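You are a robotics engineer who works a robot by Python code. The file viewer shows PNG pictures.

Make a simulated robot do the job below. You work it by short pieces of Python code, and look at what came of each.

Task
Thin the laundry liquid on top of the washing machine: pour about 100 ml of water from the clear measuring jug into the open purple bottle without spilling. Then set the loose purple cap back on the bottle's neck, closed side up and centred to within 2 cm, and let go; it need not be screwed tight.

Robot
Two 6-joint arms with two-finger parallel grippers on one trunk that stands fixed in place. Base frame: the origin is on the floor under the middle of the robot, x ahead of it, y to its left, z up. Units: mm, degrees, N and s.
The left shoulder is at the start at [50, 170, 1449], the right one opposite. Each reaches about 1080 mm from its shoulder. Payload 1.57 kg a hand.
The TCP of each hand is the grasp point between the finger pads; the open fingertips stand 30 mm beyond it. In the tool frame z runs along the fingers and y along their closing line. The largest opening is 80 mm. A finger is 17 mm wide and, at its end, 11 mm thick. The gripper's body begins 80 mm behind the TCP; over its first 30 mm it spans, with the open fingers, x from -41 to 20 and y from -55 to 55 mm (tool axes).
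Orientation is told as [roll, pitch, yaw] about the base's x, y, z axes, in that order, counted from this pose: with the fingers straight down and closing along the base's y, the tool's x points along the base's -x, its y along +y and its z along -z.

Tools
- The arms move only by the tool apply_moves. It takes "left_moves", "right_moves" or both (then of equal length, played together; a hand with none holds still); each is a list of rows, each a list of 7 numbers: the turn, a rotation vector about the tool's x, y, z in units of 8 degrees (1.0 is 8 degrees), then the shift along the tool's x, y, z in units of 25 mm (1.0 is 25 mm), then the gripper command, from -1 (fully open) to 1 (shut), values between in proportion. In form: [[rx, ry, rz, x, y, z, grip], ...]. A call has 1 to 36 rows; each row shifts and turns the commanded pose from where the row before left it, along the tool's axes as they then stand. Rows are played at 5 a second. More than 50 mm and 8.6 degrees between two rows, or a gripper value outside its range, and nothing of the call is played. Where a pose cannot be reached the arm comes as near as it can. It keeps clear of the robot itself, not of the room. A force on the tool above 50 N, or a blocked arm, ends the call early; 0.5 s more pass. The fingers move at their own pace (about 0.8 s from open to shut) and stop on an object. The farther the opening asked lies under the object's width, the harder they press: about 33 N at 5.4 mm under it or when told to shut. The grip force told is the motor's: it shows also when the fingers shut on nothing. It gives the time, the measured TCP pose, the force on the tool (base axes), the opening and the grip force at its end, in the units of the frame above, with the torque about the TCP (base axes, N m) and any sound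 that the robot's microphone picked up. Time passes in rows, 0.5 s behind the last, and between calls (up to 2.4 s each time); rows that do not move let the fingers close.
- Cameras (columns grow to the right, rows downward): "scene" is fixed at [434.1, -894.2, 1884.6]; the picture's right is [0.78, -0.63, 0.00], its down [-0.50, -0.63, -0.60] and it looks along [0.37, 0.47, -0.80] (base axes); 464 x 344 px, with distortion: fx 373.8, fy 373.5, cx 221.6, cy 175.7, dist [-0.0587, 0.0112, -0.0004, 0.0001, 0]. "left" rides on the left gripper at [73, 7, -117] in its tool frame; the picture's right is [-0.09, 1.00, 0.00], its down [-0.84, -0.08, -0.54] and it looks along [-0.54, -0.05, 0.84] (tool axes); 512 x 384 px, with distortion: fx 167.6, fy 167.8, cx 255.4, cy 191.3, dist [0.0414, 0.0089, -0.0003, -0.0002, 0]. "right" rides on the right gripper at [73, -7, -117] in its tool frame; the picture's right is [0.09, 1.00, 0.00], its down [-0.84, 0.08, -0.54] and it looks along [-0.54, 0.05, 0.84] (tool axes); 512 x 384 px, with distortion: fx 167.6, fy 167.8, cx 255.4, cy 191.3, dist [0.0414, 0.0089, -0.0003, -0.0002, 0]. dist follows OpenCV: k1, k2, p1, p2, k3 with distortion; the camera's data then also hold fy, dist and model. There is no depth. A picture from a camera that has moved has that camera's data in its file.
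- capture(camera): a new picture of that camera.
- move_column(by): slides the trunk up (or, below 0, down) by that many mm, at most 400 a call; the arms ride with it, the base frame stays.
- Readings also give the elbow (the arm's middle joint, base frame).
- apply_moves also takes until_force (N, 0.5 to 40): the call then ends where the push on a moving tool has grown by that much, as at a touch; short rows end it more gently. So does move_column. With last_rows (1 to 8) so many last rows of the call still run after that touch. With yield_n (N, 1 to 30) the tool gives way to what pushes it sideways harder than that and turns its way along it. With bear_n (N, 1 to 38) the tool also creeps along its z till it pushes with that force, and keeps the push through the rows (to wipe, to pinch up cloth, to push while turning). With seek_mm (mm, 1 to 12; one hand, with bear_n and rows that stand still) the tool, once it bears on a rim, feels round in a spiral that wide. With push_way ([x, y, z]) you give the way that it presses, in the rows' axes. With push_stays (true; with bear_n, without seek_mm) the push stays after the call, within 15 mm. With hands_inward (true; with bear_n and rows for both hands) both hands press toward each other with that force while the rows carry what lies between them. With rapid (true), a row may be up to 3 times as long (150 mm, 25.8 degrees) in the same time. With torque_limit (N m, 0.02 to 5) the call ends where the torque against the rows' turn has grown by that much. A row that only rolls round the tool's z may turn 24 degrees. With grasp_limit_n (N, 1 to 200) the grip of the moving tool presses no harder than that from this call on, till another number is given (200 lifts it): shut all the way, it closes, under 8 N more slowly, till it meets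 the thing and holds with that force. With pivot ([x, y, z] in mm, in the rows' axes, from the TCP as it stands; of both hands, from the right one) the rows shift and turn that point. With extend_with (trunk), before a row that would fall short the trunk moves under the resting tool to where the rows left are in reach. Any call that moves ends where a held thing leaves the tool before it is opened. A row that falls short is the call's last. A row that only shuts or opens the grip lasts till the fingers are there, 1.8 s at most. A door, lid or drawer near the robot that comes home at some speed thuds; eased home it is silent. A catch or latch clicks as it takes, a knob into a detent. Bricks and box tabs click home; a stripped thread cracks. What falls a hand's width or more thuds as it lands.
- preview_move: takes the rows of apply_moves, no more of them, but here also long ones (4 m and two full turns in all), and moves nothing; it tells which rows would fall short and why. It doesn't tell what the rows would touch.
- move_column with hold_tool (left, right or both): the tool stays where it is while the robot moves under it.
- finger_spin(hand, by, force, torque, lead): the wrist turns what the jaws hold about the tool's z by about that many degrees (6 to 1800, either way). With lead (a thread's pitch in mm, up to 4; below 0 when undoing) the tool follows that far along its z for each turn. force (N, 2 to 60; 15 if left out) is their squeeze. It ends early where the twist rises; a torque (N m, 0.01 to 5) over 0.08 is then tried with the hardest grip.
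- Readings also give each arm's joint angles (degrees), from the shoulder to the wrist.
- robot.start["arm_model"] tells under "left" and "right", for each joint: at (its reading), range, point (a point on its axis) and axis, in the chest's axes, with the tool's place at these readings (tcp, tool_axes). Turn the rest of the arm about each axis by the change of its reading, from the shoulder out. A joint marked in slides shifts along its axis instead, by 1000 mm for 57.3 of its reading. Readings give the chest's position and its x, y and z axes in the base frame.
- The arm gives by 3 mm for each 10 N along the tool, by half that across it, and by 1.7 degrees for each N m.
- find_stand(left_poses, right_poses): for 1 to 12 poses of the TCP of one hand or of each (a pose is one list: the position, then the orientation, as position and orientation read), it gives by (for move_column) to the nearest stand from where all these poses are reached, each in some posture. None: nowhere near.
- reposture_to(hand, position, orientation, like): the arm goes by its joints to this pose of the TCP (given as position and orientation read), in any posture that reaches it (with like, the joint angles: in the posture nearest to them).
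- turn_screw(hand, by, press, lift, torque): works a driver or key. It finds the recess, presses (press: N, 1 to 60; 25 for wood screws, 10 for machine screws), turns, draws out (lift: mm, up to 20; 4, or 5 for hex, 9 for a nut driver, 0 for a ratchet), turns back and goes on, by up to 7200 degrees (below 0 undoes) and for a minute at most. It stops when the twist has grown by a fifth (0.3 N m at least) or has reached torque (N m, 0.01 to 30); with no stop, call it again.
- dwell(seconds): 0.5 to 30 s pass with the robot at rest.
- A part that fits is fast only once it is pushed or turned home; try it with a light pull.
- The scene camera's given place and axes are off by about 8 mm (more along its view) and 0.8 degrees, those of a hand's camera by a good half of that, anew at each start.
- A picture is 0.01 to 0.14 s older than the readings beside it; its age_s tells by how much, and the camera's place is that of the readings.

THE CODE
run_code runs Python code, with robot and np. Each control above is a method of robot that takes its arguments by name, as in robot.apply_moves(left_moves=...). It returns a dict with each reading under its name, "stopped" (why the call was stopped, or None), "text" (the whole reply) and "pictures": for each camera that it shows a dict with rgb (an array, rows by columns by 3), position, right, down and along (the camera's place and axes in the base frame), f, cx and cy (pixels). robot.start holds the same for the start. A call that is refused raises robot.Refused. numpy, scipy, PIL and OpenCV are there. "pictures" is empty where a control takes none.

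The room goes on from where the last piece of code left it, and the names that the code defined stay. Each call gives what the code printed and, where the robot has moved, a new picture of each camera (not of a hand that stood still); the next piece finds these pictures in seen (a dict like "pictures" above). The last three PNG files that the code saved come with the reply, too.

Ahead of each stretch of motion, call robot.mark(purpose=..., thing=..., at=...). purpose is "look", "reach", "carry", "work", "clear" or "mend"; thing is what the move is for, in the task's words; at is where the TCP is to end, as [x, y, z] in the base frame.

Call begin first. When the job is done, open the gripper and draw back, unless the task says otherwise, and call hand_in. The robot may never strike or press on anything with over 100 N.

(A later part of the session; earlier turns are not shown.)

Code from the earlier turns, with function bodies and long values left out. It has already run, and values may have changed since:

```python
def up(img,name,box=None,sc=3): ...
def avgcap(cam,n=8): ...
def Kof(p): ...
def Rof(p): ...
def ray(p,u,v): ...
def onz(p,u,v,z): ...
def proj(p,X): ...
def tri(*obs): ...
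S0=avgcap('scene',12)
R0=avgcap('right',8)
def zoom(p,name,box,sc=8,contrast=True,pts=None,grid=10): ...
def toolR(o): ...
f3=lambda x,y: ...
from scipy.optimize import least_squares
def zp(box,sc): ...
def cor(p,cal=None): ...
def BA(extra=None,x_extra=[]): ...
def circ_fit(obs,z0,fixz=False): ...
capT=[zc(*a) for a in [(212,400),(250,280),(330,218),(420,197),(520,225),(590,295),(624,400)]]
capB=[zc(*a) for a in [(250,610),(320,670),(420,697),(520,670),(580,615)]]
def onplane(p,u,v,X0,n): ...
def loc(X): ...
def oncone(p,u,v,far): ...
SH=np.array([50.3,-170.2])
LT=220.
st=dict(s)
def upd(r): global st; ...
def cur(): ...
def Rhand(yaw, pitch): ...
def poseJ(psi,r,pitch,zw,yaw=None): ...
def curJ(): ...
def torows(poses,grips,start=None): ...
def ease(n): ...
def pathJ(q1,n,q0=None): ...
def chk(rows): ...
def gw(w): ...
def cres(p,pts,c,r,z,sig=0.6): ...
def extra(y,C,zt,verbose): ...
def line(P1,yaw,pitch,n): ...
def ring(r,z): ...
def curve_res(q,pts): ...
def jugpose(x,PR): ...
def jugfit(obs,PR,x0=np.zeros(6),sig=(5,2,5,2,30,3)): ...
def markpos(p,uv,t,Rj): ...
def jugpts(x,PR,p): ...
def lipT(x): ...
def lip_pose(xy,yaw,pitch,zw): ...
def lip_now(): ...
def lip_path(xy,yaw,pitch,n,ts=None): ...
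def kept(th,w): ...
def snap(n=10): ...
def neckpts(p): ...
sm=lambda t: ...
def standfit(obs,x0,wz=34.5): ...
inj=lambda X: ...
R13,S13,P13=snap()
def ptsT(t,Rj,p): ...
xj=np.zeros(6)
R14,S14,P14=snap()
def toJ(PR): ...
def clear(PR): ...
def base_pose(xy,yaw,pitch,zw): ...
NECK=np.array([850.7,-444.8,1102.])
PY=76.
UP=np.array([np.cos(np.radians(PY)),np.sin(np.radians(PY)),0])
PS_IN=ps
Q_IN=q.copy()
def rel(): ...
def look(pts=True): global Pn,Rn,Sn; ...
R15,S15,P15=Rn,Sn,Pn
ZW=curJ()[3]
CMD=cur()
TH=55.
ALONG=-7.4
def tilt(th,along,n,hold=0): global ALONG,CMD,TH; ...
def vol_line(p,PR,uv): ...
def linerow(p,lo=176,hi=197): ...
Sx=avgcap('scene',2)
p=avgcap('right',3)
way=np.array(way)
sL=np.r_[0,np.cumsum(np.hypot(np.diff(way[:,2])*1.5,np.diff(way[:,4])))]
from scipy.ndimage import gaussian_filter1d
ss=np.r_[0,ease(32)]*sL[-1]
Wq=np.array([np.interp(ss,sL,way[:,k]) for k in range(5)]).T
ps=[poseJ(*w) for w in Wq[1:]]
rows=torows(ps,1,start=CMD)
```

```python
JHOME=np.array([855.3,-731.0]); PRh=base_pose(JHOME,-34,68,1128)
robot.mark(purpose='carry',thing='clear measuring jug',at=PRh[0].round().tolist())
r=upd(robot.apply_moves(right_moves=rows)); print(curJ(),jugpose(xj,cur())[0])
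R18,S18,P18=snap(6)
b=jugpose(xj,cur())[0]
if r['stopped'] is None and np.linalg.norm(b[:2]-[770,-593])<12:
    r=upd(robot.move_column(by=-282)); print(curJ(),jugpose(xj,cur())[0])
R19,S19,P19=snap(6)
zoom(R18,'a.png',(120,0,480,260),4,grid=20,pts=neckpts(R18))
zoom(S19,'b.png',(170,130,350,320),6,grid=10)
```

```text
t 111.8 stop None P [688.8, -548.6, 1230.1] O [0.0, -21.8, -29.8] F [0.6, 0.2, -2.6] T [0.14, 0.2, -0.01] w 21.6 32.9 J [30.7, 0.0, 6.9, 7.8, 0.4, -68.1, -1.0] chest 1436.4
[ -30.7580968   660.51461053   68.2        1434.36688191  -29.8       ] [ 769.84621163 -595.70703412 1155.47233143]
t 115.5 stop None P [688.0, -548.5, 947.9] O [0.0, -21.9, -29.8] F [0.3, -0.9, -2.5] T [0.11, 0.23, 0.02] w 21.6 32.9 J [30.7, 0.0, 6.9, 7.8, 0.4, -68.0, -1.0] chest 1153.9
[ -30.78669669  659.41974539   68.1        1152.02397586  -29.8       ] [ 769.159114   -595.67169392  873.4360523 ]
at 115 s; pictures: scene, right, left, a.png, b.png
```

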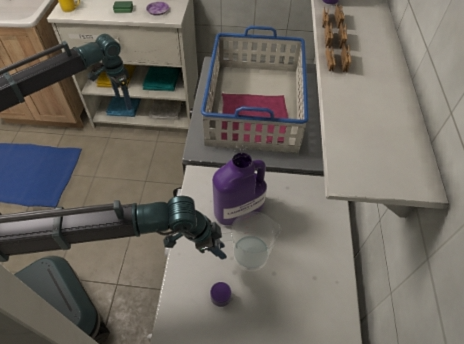

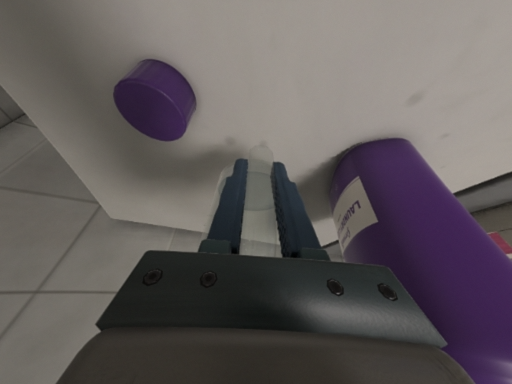

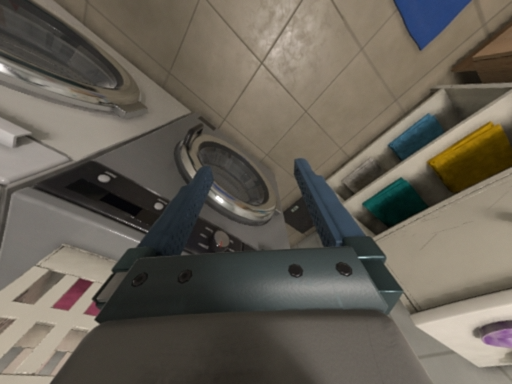

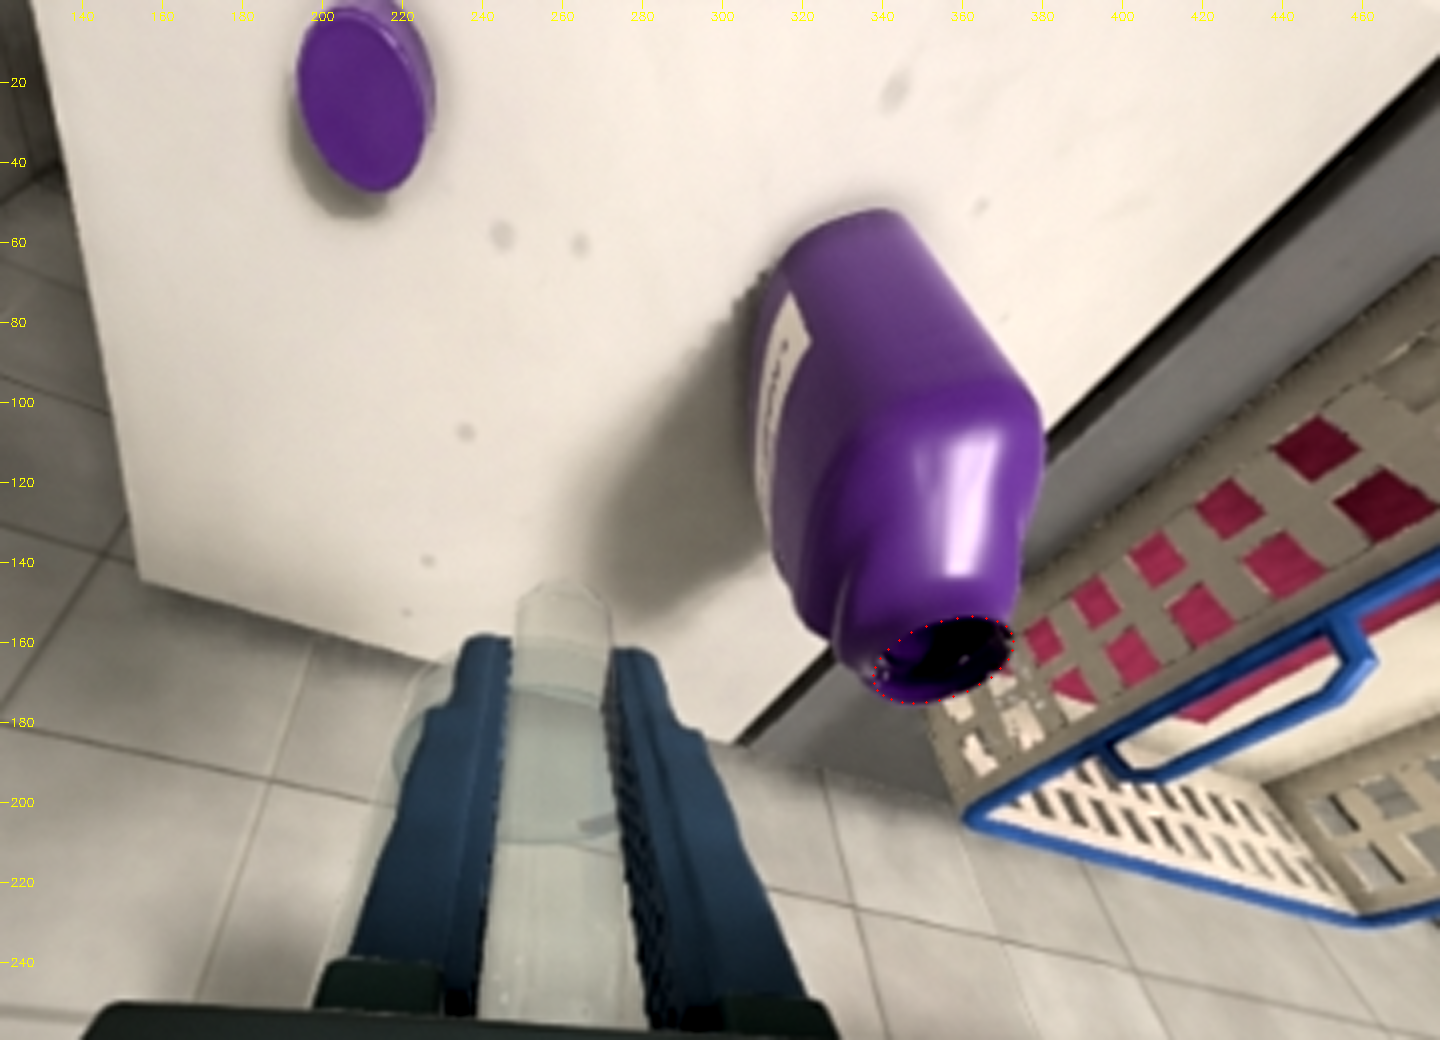

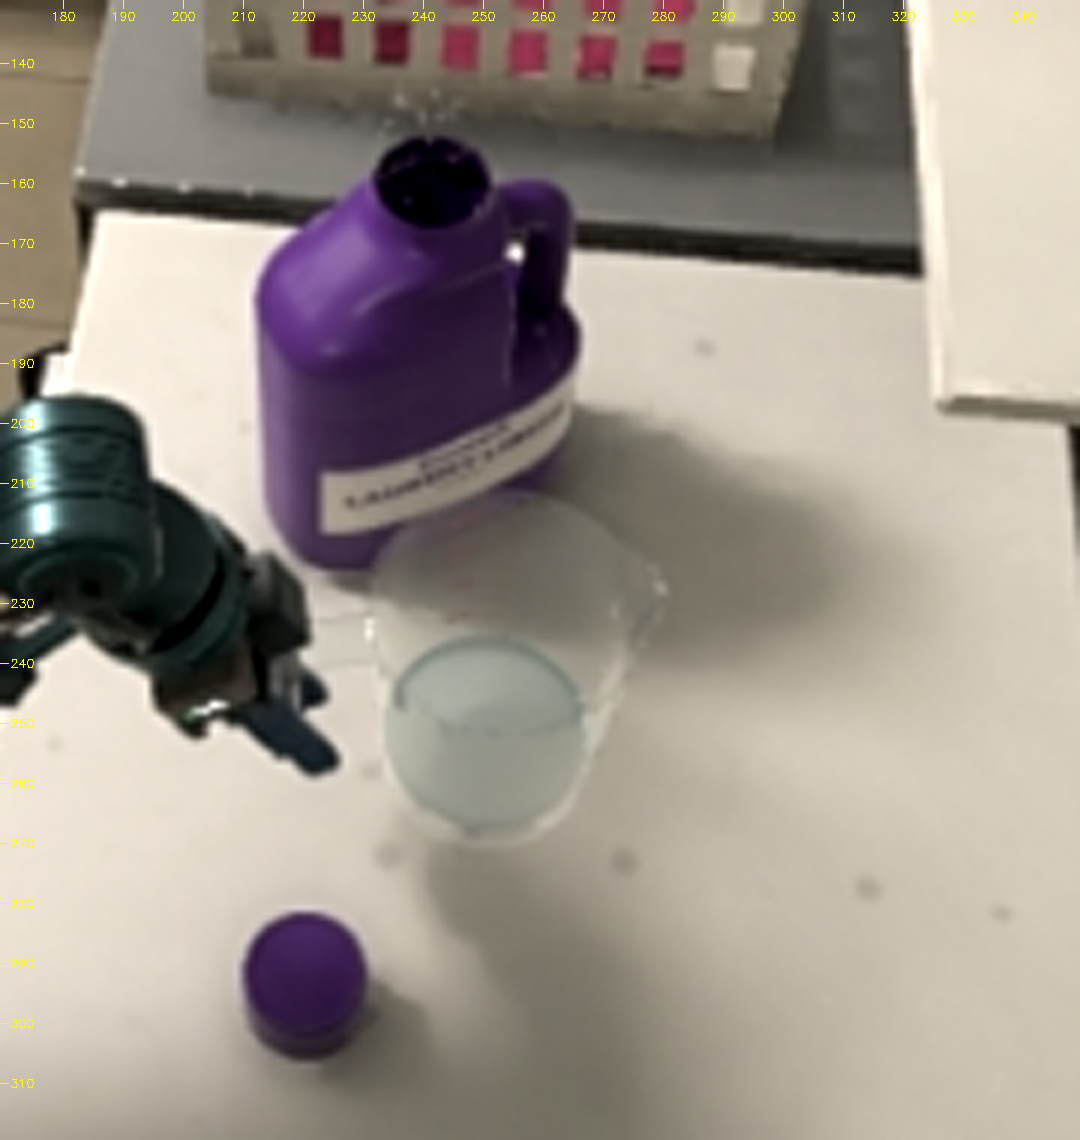

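```python
q=curJ(); qh=toJ(base_pose(JHOME,-34,68.0,q[3])); ps=pathJ(qh,13); rows=torows(ps,1); chk(rows)
r=upd(robot.apply_moves(right_moves=rows)); print(jugpose(xj,cur())[0])
r=upd(robot.move_column(by=-28,until_force=3.5)); print(curJ(),jugpose(xj,cur())[0])
zoom(R13,'a.png',(85,60,200,170),9,grid=10)
zoom(R19,'b.png',(100,45,215,155),9,grid=10)
S20=avgcap('scene',10);S20['cam']='scene'
zoom(S20,'c.png',(220,130,265,175),20,grid=10,pts=proj(cor(S20),np.r_[NECK[:2],1141]+ring(25.7,0)[::6]))
```

```text
max step 0.48379660719825585 18.14646976987354 every row is in reach
t 118.3 stop None P [777.6, -676.1, 946.5] O [0.1, -22.0, -34.0] F [0.3, -0.1, -2.6] T [0.17, 0.21, 0.04] w 21.6 33.3 J [35.0, 0.0, 11.1, 11.9, 0.5, -67.9, -1.2] chest 1153.9
[ 855.2958943  -729.01111009  872.19917607]
t 120.7 stop the force on the tool changed by as much as was asked; the commanded pose is now the measured one P [777.9, -675.7, 923.2] O [0.0, -22.2, -33.9] F [0.7, 0.9, -2.0] T [0.14, 0.21, 0.02] w 21.6 32.6 J [35.0, 0.0, 11.1, 11.9, 0.5, -67.6, -1.2] chest 1127.9
[ -34.88174232  802.84997191   67.8        1126.89152866  -33.9       ] [ 855.80130057 -728.77038241  849.22857389]
at 121 s; pictures: scene, right, left, a.png, b.png, c.png
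```

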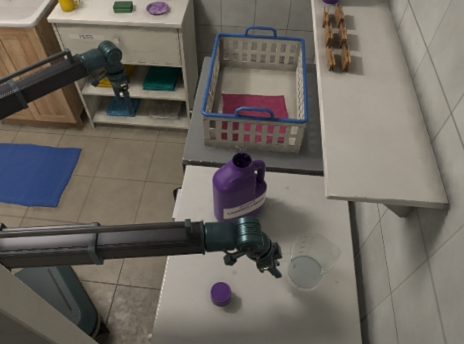

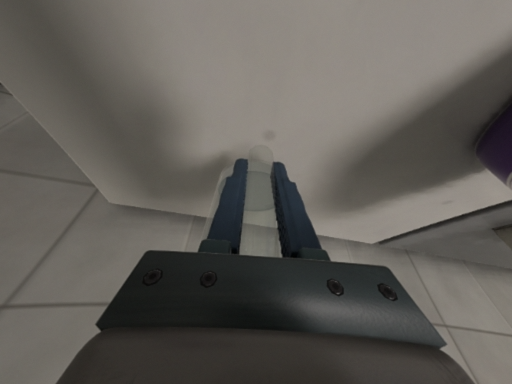

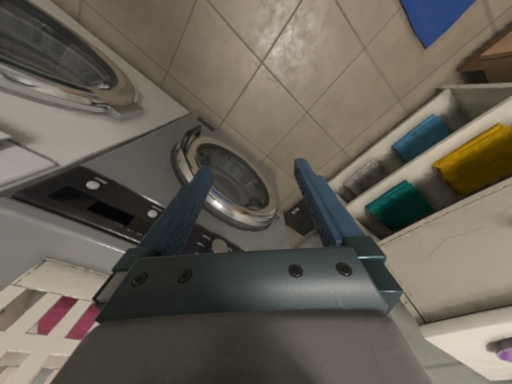

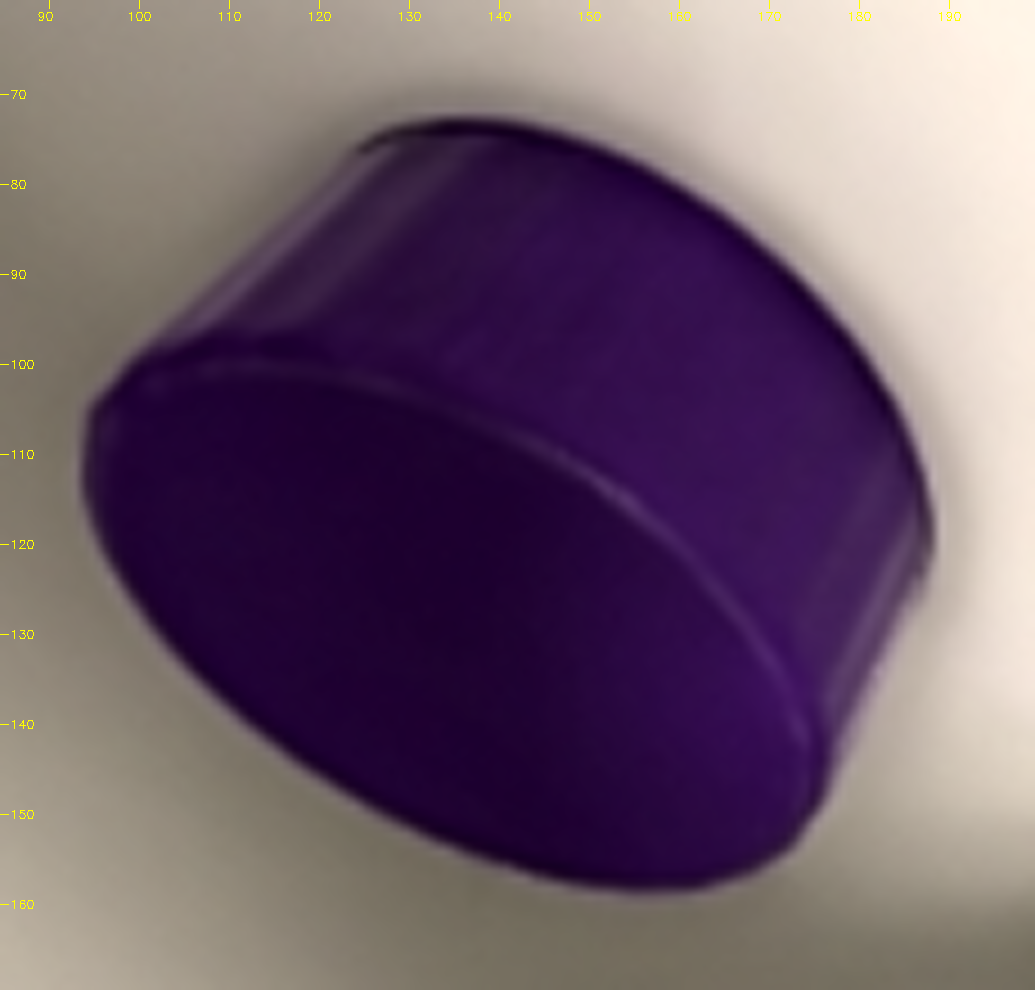

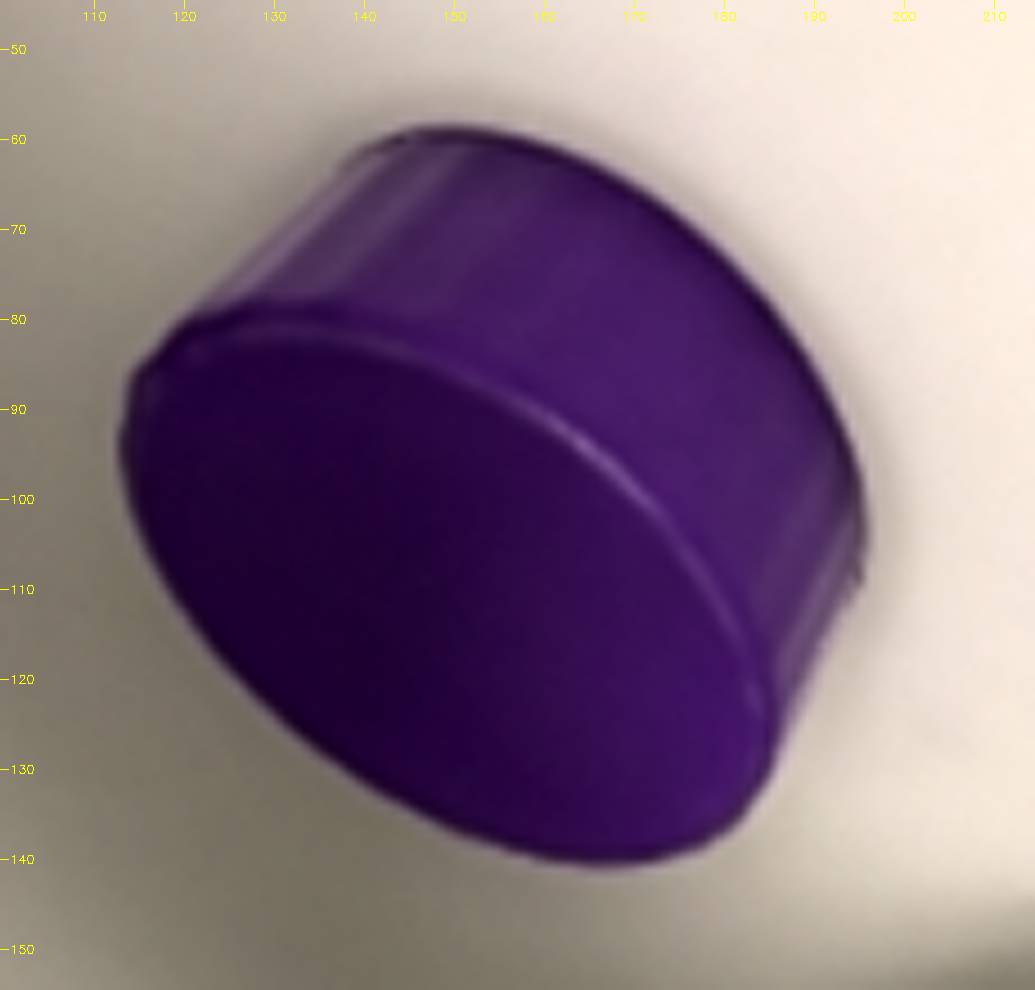

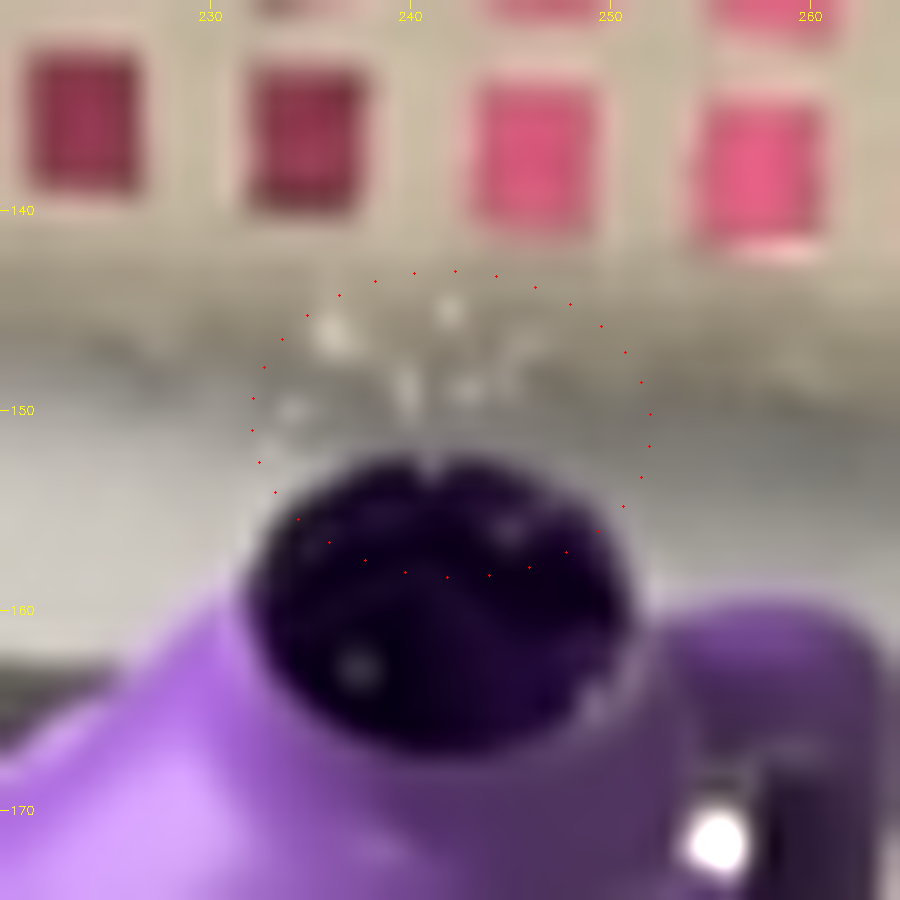

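```python
z13=zp((85,60),9);z19=zp((100,45),9)
b13=[z13(*a) for a in [(360,148),(460,117),(560,133),(680,183),(800,280),(890,400),(935,520),(925,580)]]
t13=[z13(*a) for a in [(81,470),(110,575),(200,695),(330,795),(480,865),(640,893),(760,872)]]
b19=[z19(*a) for a in [(350,155),(440,123),(560,148),(680,215),(790,325),(855,450),(868,540)]]
t19=[z19(*a) for a in [(118,440),(150,570),(240,695),(350,785),(480,845),(600,868),(710,845)]]
for nm,p,b,t in(('13',R13,b13,t13),('19',R19,b19,t19),('S',S0,capB,capT)):
    print(nm,circ_fit([(cor(p),b)],850,True),[circ_fit([(cor(p),t)],z,True)[0].tolist() for z in(886,889)])
```

```text
13 (array([ 629.8, -628.2,   28.4,  850. ]), np.float64(0.21)) [[631.0, -632.9, 27.9, 886.0], [630.1, -629.5, 27.2, 889.0]]
19 (array([ 629.3, -628.8,   28.8,  850. ]), np.float64(0.08)) [[630.0, -632.3, 28.0, 886.0], [629.2, -629.6, 27.4, 889.0]]
S (array([ 628.7, -628.6,   28.1,  850. ]), np.float64(0.13)) [[629.8, -627.4, 27.8, 886.0], [629.1, -628.2, 27.7, 889.0]]
at 121 s; pictures: none, as the robot has not moved
```

```python
CAP=np.array([629.3,-628.7]); d=CAP-SH; psiC=np.degrees(np.arctan2(d[1],d[0])); rC=np.linalg.norm(d)
q=curJ(); P,R=cur(); n=14; ps=[(P,R)]*3
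rT0=q[1]+LT*np.cos(np.radians(q[2]))
for a in np.arange(1,n+1)/n:
    pit=q[2]+(90-q[2])*sm((a-.2)/.8); lat=sm((a-.08)/.57)
    ps.append(poseJ(q[0]+(psiC-q[0])*lat,rT0+(rC-rT0)*sm(a)-LT*np.cos(np.radians(pit)),pit,q[3],q[4]+(psiC-q[4])*lat))
FP=np.array([[x,y,z] for x in(-8.5,0,8.5) for y in(-51,-40,40,51) for z in(30,10,-20,-50)],float)
Hd=JHOME+[0,2]-97*np.array([np.cos(np.radians(-34)),np.sin(np.radians(-34))])
for PR in ps[3:]:
    X=PR[0]+FP@PR[1].T; print(PR[0].round(),'cap',np.hypot(np.maximum(np.linalg.norm(X[:,:2]-CAP,axis=1)-28.3,0),np.maximum(X[:,2]-889,0)).min().round(),'handle',(np.linalg.norm(X[:,:2]-Hd,axis=1).min()-11).round())
rows=torows(ps,-1); chk(rows)
```

```text
[ 776. -674.  923.] cap 115.0 handle 28.0
[ 770. -673.  923.] cap 109.0 handle 28.0
[ 759. -672.  923.] cap 101.0 handle 23.0
[ 745. -672.  922.] cap 89.0 handle 15.0
[ 728. -672.  920.] cap 76.0 handle 15.0
[ 710. -671.  917.] cap 62.0 handle 26.0
[ 692. -668.  915.] cap 49.0 handle 43.0
[ 676. -663.  912.] cap 38.0 handle 59.0
[ 663. -655.  910.] cap 27.0 handle 76.0
[ 652. -647.  908.] cap 18.0 handle 91.0
[ 643. -640.  907.] cap 13.0 handle 104.0
[ 636. -634.  907.] cap 12.0 handle 114.0
[ 631. -630.  907.] cap 12.0 handle 121.0
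[ 629. -629.  907.] cap 12.0 handle 123.0
max step 2.973238897567535 18.103092803749757 every row is in reach
at 121 s; pictures: scene
```

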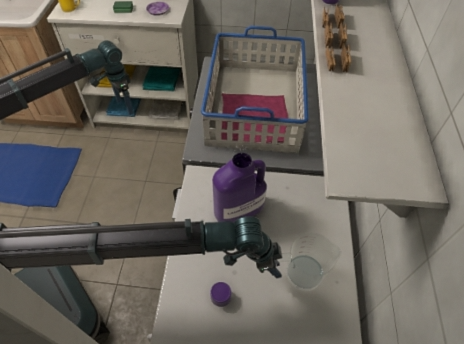

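```python
robot.mark(purpose='reach',thing='loose purple cap',at=[629,-629,892])
r=upd(robot.apply_moves(right_moves=rows[1:]))
P,R=cur()
if r['stopped'] is None and np.linalg.norm(P[:2]-CAP)<6:
    r=upd(robot.move_column(by=round(892-P[2])))
R21,S21,P21=snap()
def cappts(p,c): return proj(cor(p),np.vstack([c+ring(28.3,0)[::6],c+ring(27.4,39)[::6]]))
zoom(R21,'a.png',(170,110,350,270),6,grid=10,pts=cappts(R21,np.r_[CAP,850]))
zoom(S21,'b.png',(262,222,352,302),12)
zoom(R21,'c.png',(220,200,330,270),10)
```

```text
t 125.2 stop None P [629.7, -627.8, 908.4] O [0.1, -0.4, -38.3] F [0.3, 0.3, -0.7] T [0.04, 0.01, 0.01] w 79.8 0.0 J [38.5, 0.0, 9.2, 10.0, 0.2, -89.5, -0.1] chest 1128.0
t 126.0 stop None P [629.6, -629.4, 891.4] O [0.1, -0.4, -38.3] F [-0.2, 0.3, -0.9] T [0.04, 0.0, -0.03] w 79.8 0.0 J [38.5, 0.0, 9.2, 10.0, 0.2, -89.5, -0.1] chest 1113.0
at 126 s; pictures: scene, right, left, a.png, b.png, c.png
```

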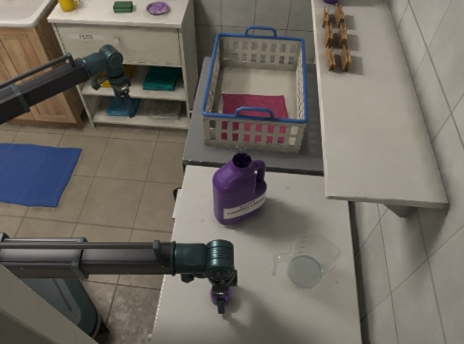

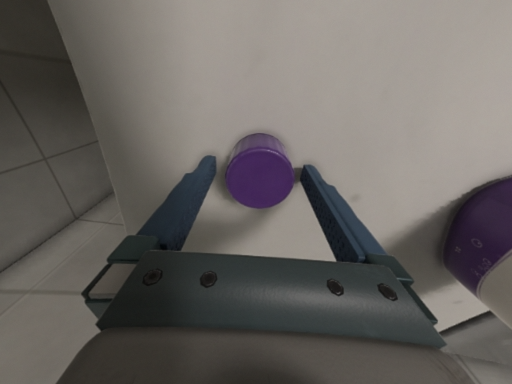

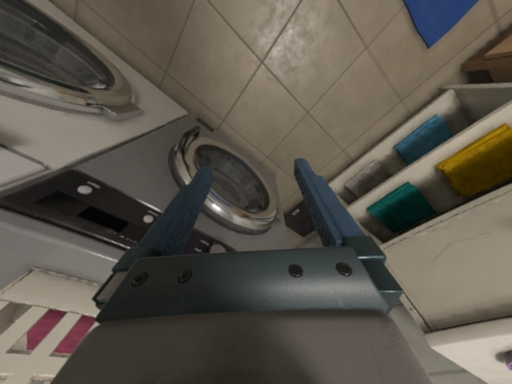

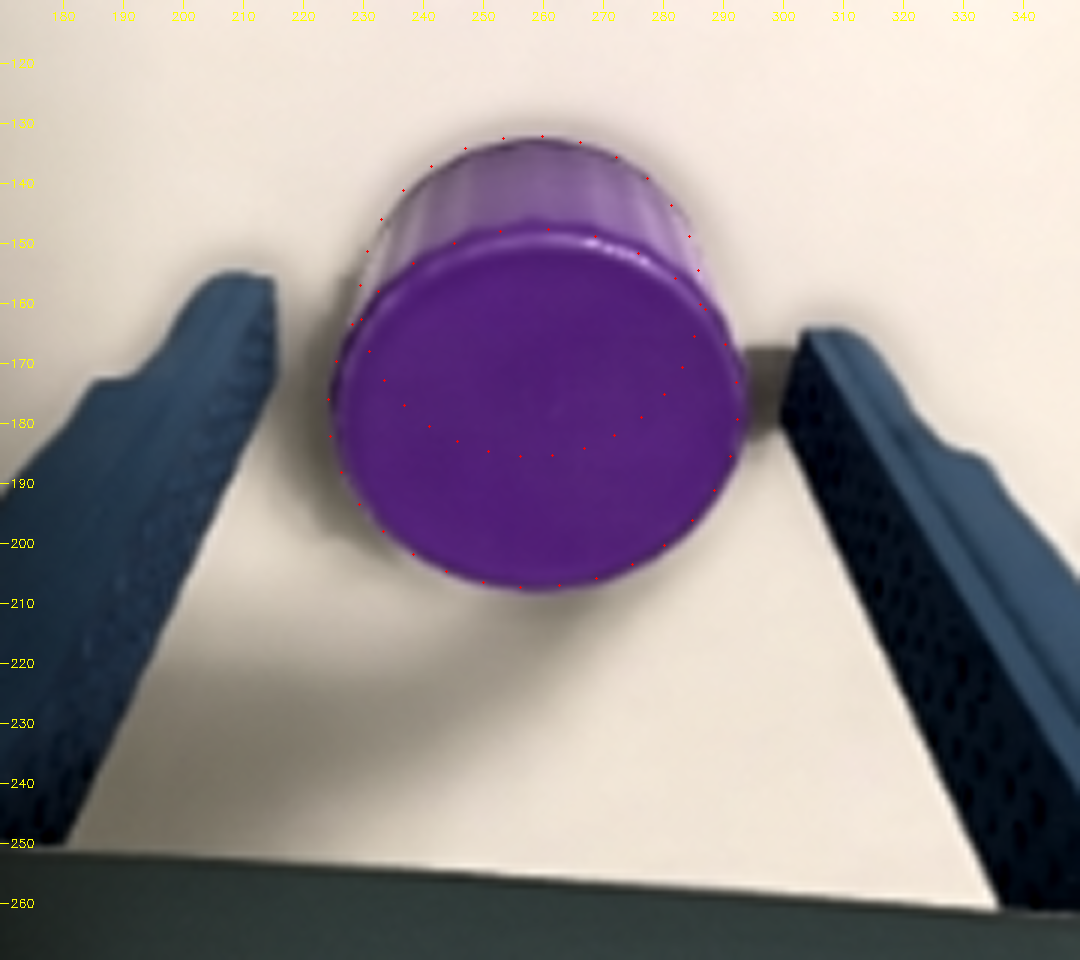

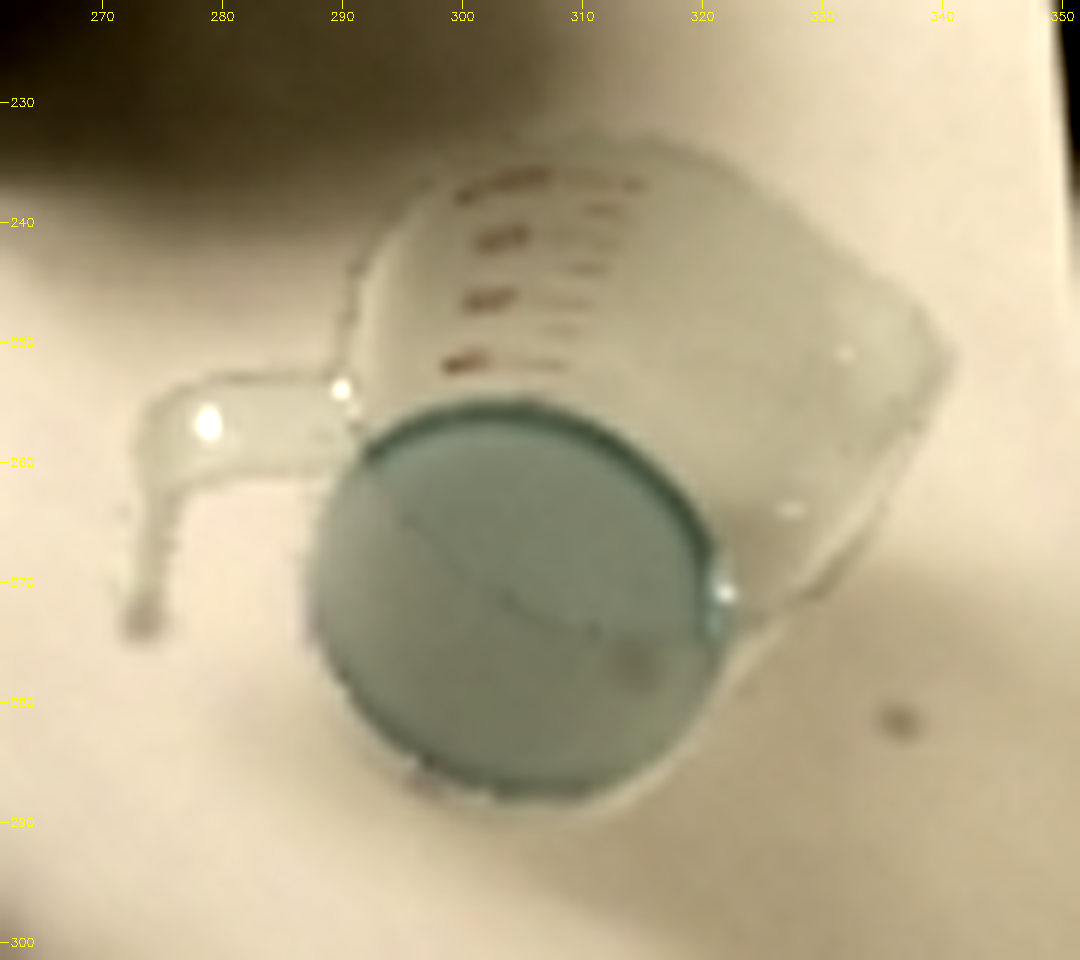

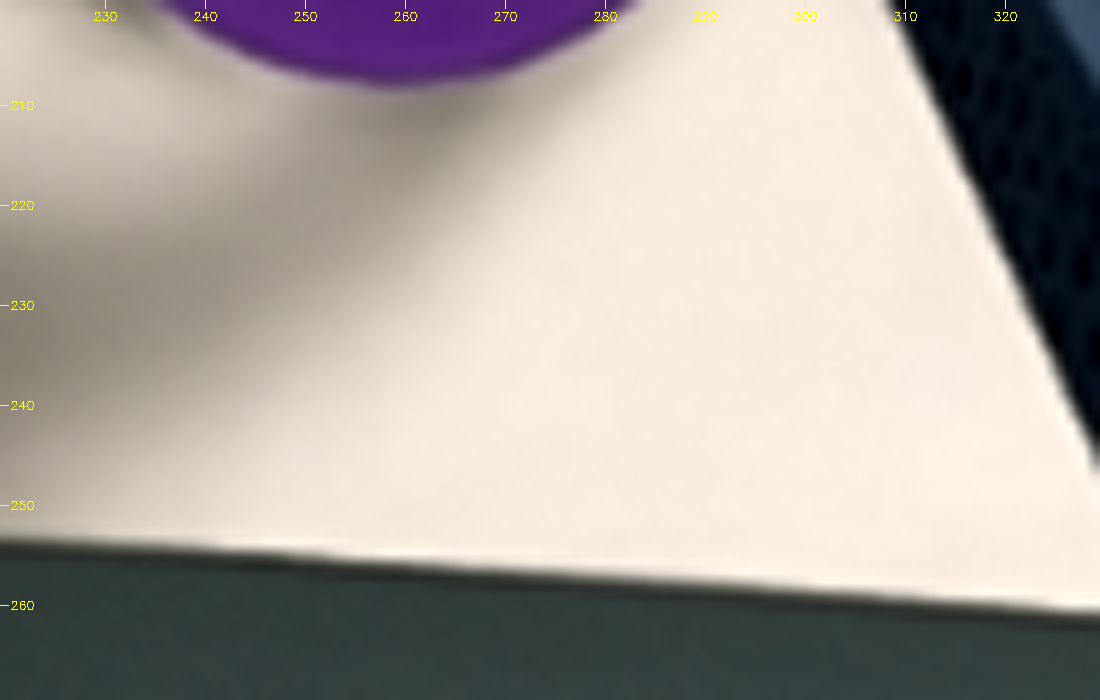

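```python
def level(p,PR,rng):
    out=[]
    t0,Rj0=jugpose(xj,P15)
    for (lo,hi),far in zip(rng,(False,True)):
        prof=p['f32'][:,253:261,0].mean(1); i=lo+np.argmin(prof[lo:hi]); a,b,c=prof[i-1:i+2]; v=i+.5*(a-c)/(a-2*b+c)
        o,d=ray(cor(R15),256.5,v); o=Rj0.T@(o-t0); d=Rj0.T@d; X=o+np.arange(100,400,.05)[:,None]*d
        e=np.linalg.norm(X[:,:2],axis=1)-(47.3+X[:,2]*.065); k=np.where(np.diff(np.sign(e)))[0]; out.append((round(v,1),X[k[-1 if far else 0],2].round(1)))
    return out
l0=level(R13,P13,((177,184),(214,221))); l1=level(R19,P19,((169,177),(206,213))); print(l0,l1,[(a[1]-b[1])*np.pi*49.1**2/1000 for a,b in zip(l0,l1)])
r=upd(robot.apply_moves(right_moves=[[0,0,0,0,0,0,1]]*2))
R22,S22,P22=snap(4); CH22=st['chest position'][2]
if 52<r['right_width']<60:
    robot.mark(purpose='carry',thing='loose purple cap',at=[851,-445,1183])
    r=upd(robot.move_column(by=312))
R23,S23,P23=snap(8)
zoom(R23,'a.png',(170,110,470,270),4,grid=10,pts=np.vstack([neckpts(R23),cappts(R23,P23[0]+P23[1]@[0,0,42])]))
```

```text
[(np.float64(181.1), np.float64(35.8)), (np.float64(217.6), np.float64(33.3))] [(np.float64(172.6), np.float64(22.2)), (np.float64(209.0), np.float64(18.0))] [np.float64(103.00344859873098), np.float64(115.87887967357234)]
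t 127.4 stop None P [629.8, -629.4, 891.5] O [0.1, 0.2, -38.4] F [-0.1, 1.0, -0.4] T [-0.01, -0.02, -0.01] w 56.6 32.6 J [38.4, 0.0, 9.3, 10.1, 0.1, -90.1, -0.1] chest 1113.1
t 131.3 stop None P [630.3, -628.4, 1202.6] O [0.0, 0.2, -38.3] F [-0.7, -0.3, -0.7] T [-0.03, 0.0, -0.03] w 56.2 31.7 J [38.4, 0.0, 9.3, 10.1, 0.2, -90.1, -0.1] chest 1424.7
at 131 s; pictures: scene, right, left, a.png
```

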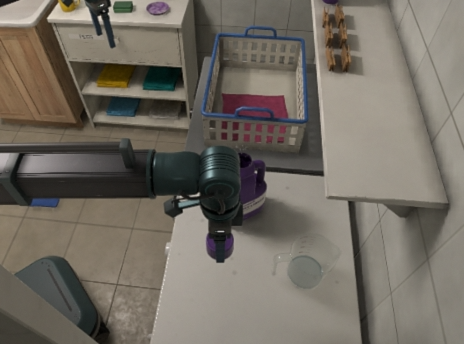

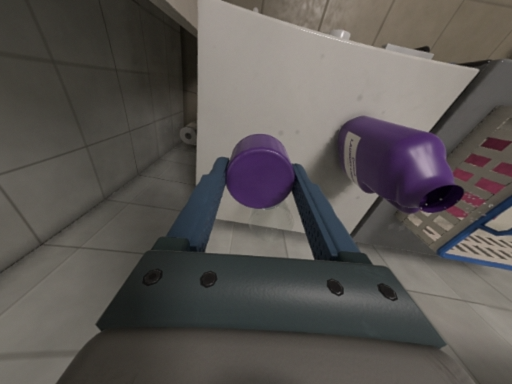

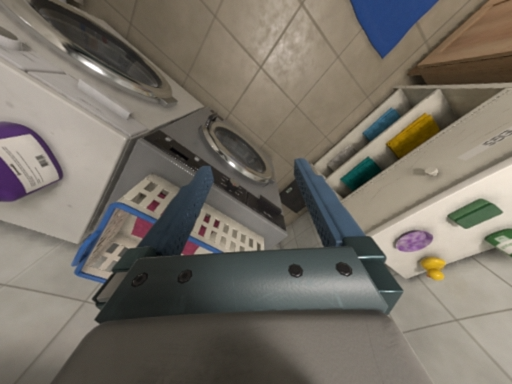

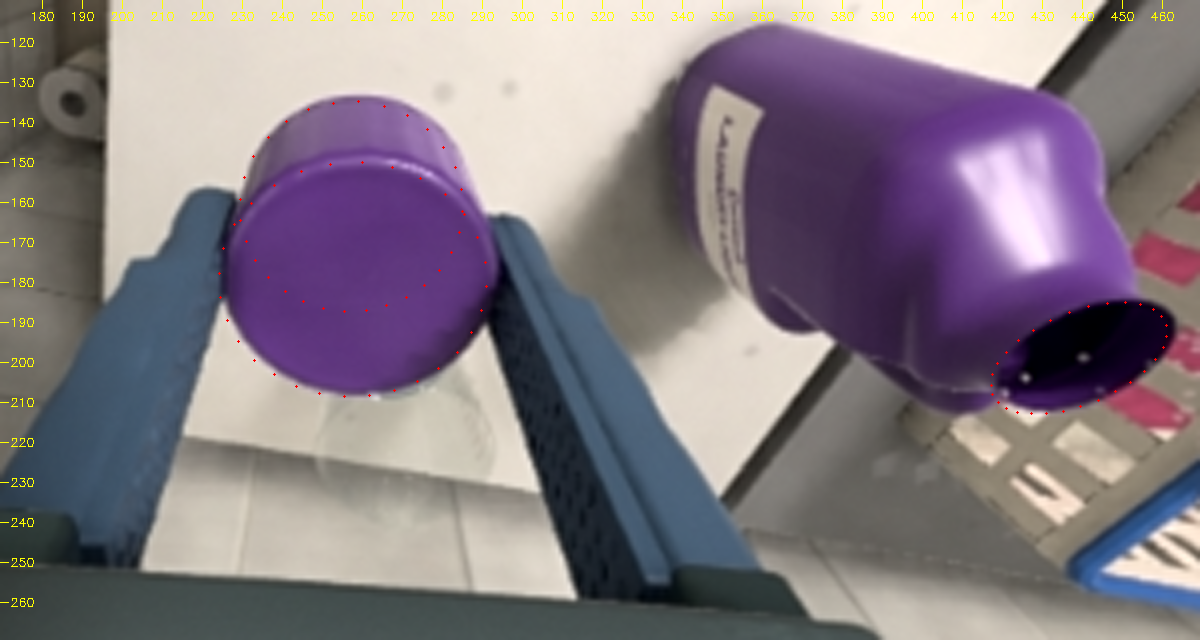

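```python
d=NECK[:2]-SH; psiN=np.degrees(np.arctan2(d[1],d[0])); rN=np.linalg.norm(d)
q=curJ(); q0=toJ((np.r_[629.9,-628.9,cur()[0][2]],Rhand(-38.35,90.1)))
ps=pathJ([psiN,rN,90,q0[3],psiN],13,q0); rows=torows(ps,1,start=poseJ(*q0)); chk(rows)
r=upd(robot.apply_moves(right_moves=rows))
R24,S24,P24=snap(8)
cb=P24[0]+P24[1]@[0,0,42]; print(cb)
zoom(R24,'a.png',(190,80,330,230),7,grid=10,pts=np.vstack([neckpts(R24),cappts(R24,cb)]))
zoom(S24,'b.png',(210,110,280,180),14,grid=10,pts=np.vstack([neckpts(S24),cappts(S24,cb)]))
```

```text
max step 2.2356893846328316 33.30541783378628 every row is in reach
t 134.3 stop None P [849.8, -442.5, 1203.1] O [-0.1, 0.0, -18.9] F [-0.3, 0.5, -0.7] T [-0.03, -0.02, -0.02] w 56.2 31.4 J [18.9, 0.0, 12.3, 13.1, -0.1, -89.8, 0.1] chest 1424.3
[ 849.77625563 -442.56935164 1161.10006397]
at 134 s; pictures: scene, right, a.png, b.png
```

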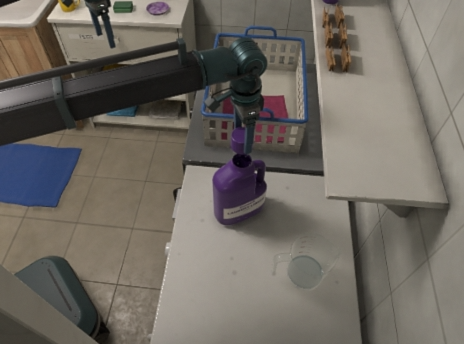

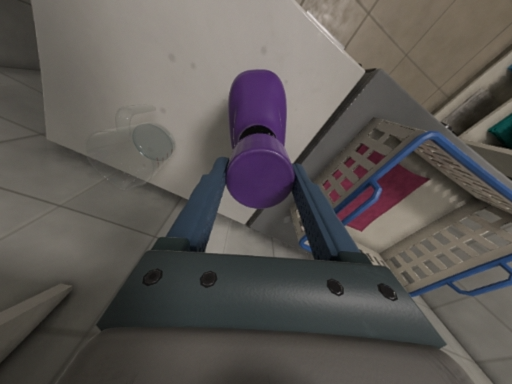

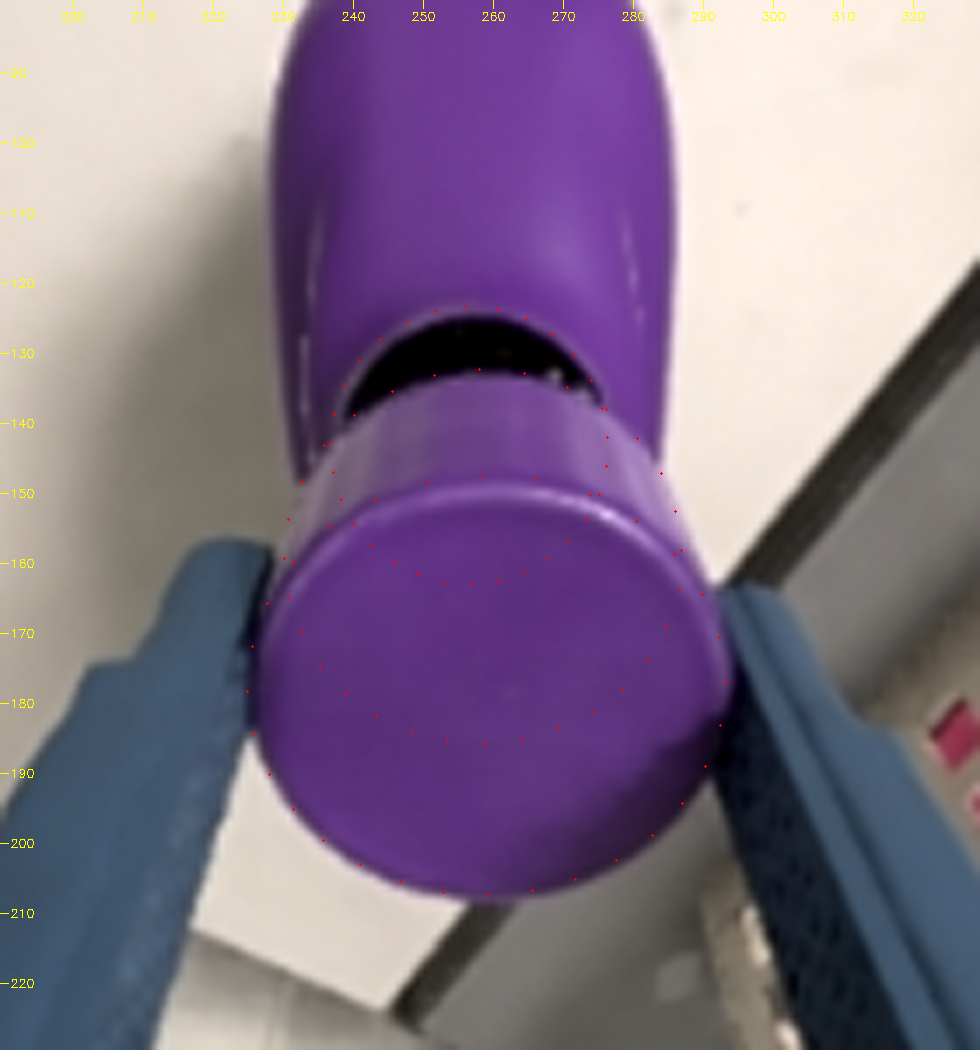

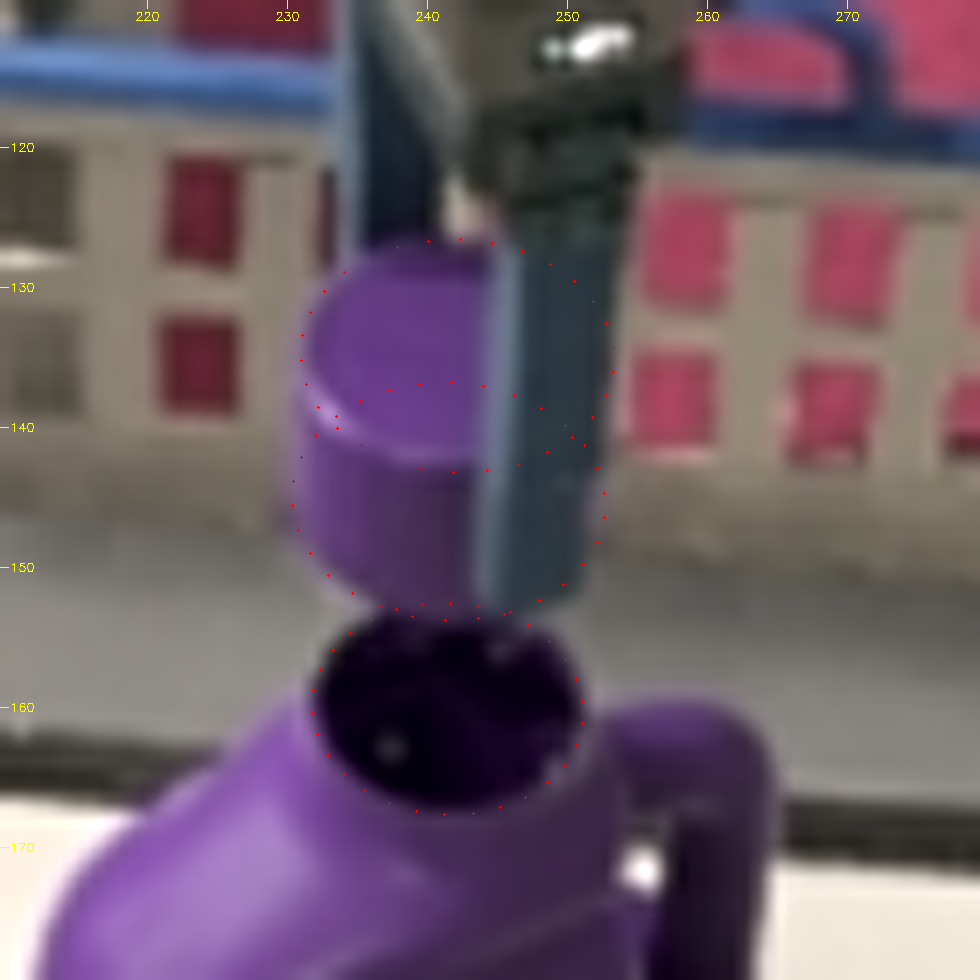

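```python
from scipy.ndimage import map_coordinates
def edgefit(p,c,rad,z,angs,span=3.5,sign=0):
    pc=cor(p); g=p['f32'].mean(2); pts=[]
    for a in np.radians(angs):
        rr=np.arange(rad-span,rad+span,.1); X=np.c_[c[0]+rr*np.cos(a),c[1]+rr*np.sin(a),np.full(len(rr),z)]; uv=proj(pc,X)
        pr=map_coordinates(g,[uv[:,1],uv[:,0]],order=3); dd=np.gradient(pr); i=np.argmax(np.abs(dd) if sign==0 else dd*sign); pts.append(X[i,:2])
    pts=np.array(pts)
    f=least_squares(lambda x:np.linalg.norm(pts-x[:2],axis=1)-x[2],[c[0],c[1],rad],loss='soft_l1',f_scale=.3).x
    f2=least_squares(lambda x:np.linalg.norm(pts-x[:2],axis=1)-rad,[c[0],c[1]],loss='soft_l1',f_scale=.3).x
    return f.round(1),f2.round(1)
print('neck',edgefit(R24,NECK,25.5,1102,np.arange(100,225,5),sign=1))
print('capB',edgefit(R24,cb,28.3,1161,np.arange(85,240,5),span=2.5))
print('capT',edgefit(R24,cb,27.4,1200,np.arange(-85,45,5),span=2.5))
print('neck R23',edgefit(R23,NECK,25.5,1102,np.arange(0,360,10),span=2.5))
print('neck R14',edgefit(R14,NECK,25.5,1102,np.arange(0,360,10),span=2.5))
print('neck R18',edgefit(R18,NECK,25.5,1102,np.arange(0,360,10),span=2.5))
print('neck R0',edgefit(R0,NECK,25.5,1102,np.arange(0,360,10),span=2.5))
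```

```text
neck (array([ 852.1, -444. ,   25.4]), array([ 852.2, -444. ]))
capB (array([ 850.7, -442.1,   28.6]), array([ 850.3, -442. ]))
capT (array([ 850.7, -442.4,   27.6]), array([ 851. , -442.5]))
neck R23 (array([ 850.5, -442.5,   25.6]), array([ 850.5, -442.5]))
neck R14 (array([ 849.1, -445.5,   25.3]), array([ 849.1, -445.6]))
neck R18 (array([ 850.8, -444.9,   25.5]), array([ 850.8, -444.8]))
neck R0 (array([ 850.8, -443.3,   25.6]), array([ 850.8, -443.3]))
at 134 s; pictures: none, as the robot has not moved
```

```python
P,R=cur(); rows=torows([(P+[1.2,-1.6,0],R)],1)
r=upd(robot.apply_moves(right_moves=rows))
r=upd(robot.move_column(by=-62,until_force=2.5)); print(r['text'][:300])
R25,S25,P25=snap(8)
cb=P25[0]+P25[1]@[0,0,42]; print(cb)
zoom(R25,'a.png',(190,80,330,230),7,grid=10,pts=np.vstack([neckpts(R25),cappts(R25,cb)]))
zoom(S25,'b.png',(210,110,280,180),14,grid=10,pts=np.vstack([neckpts(S25),cappts(S25,cb)]))
```

```text
t 134.8 stop None P [850.6, -445.3, 1202.6] O [-0.1, -0.1, -18.9] F [0.4, -0.2, -0.6] T [0.06, -0.01, 0.02] w 56.2 31.4 J [18.9, 0.0, 12.4, 13.1, -0.1, -89.8, 0.0] chest 1424.3
t 139.4 stop the force on the tool changed by as much as was asked; the commanded pose is now the measured one P [850.3, -445.8, 1142.6] O [-0.1, -0.1, -18.9] F [1.3, -0.7, -0.1] T [-0.06, -0.05, 0.0] w 56.2 31.1 J [19.0, 0.0, 12.4, 13.1, -0.1, -89.8, 0.0] chest 1363.5
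clock: 139.4
left_position: [794.0, 169.6, 1142.6]
left_orientation: [0.0, 0.1, 0.0]
left_force: [0.7, -0.1, -0.3]
left_torque: [0.01, 0.01, 0.01]
left_width: 80.0
left_finger_force: 0.1
left_joint angles: [0.0, 0.0, 8.7, 10.9, 0.0, -90.0, 0.0]
left_elbow: [693.2, 171.0, 1366.2]
right_position: [850
[ 850.34560716 -445.89309598 1100.60012794]
at 139 s; pictures: scene, right, left, a.png, b.png
```

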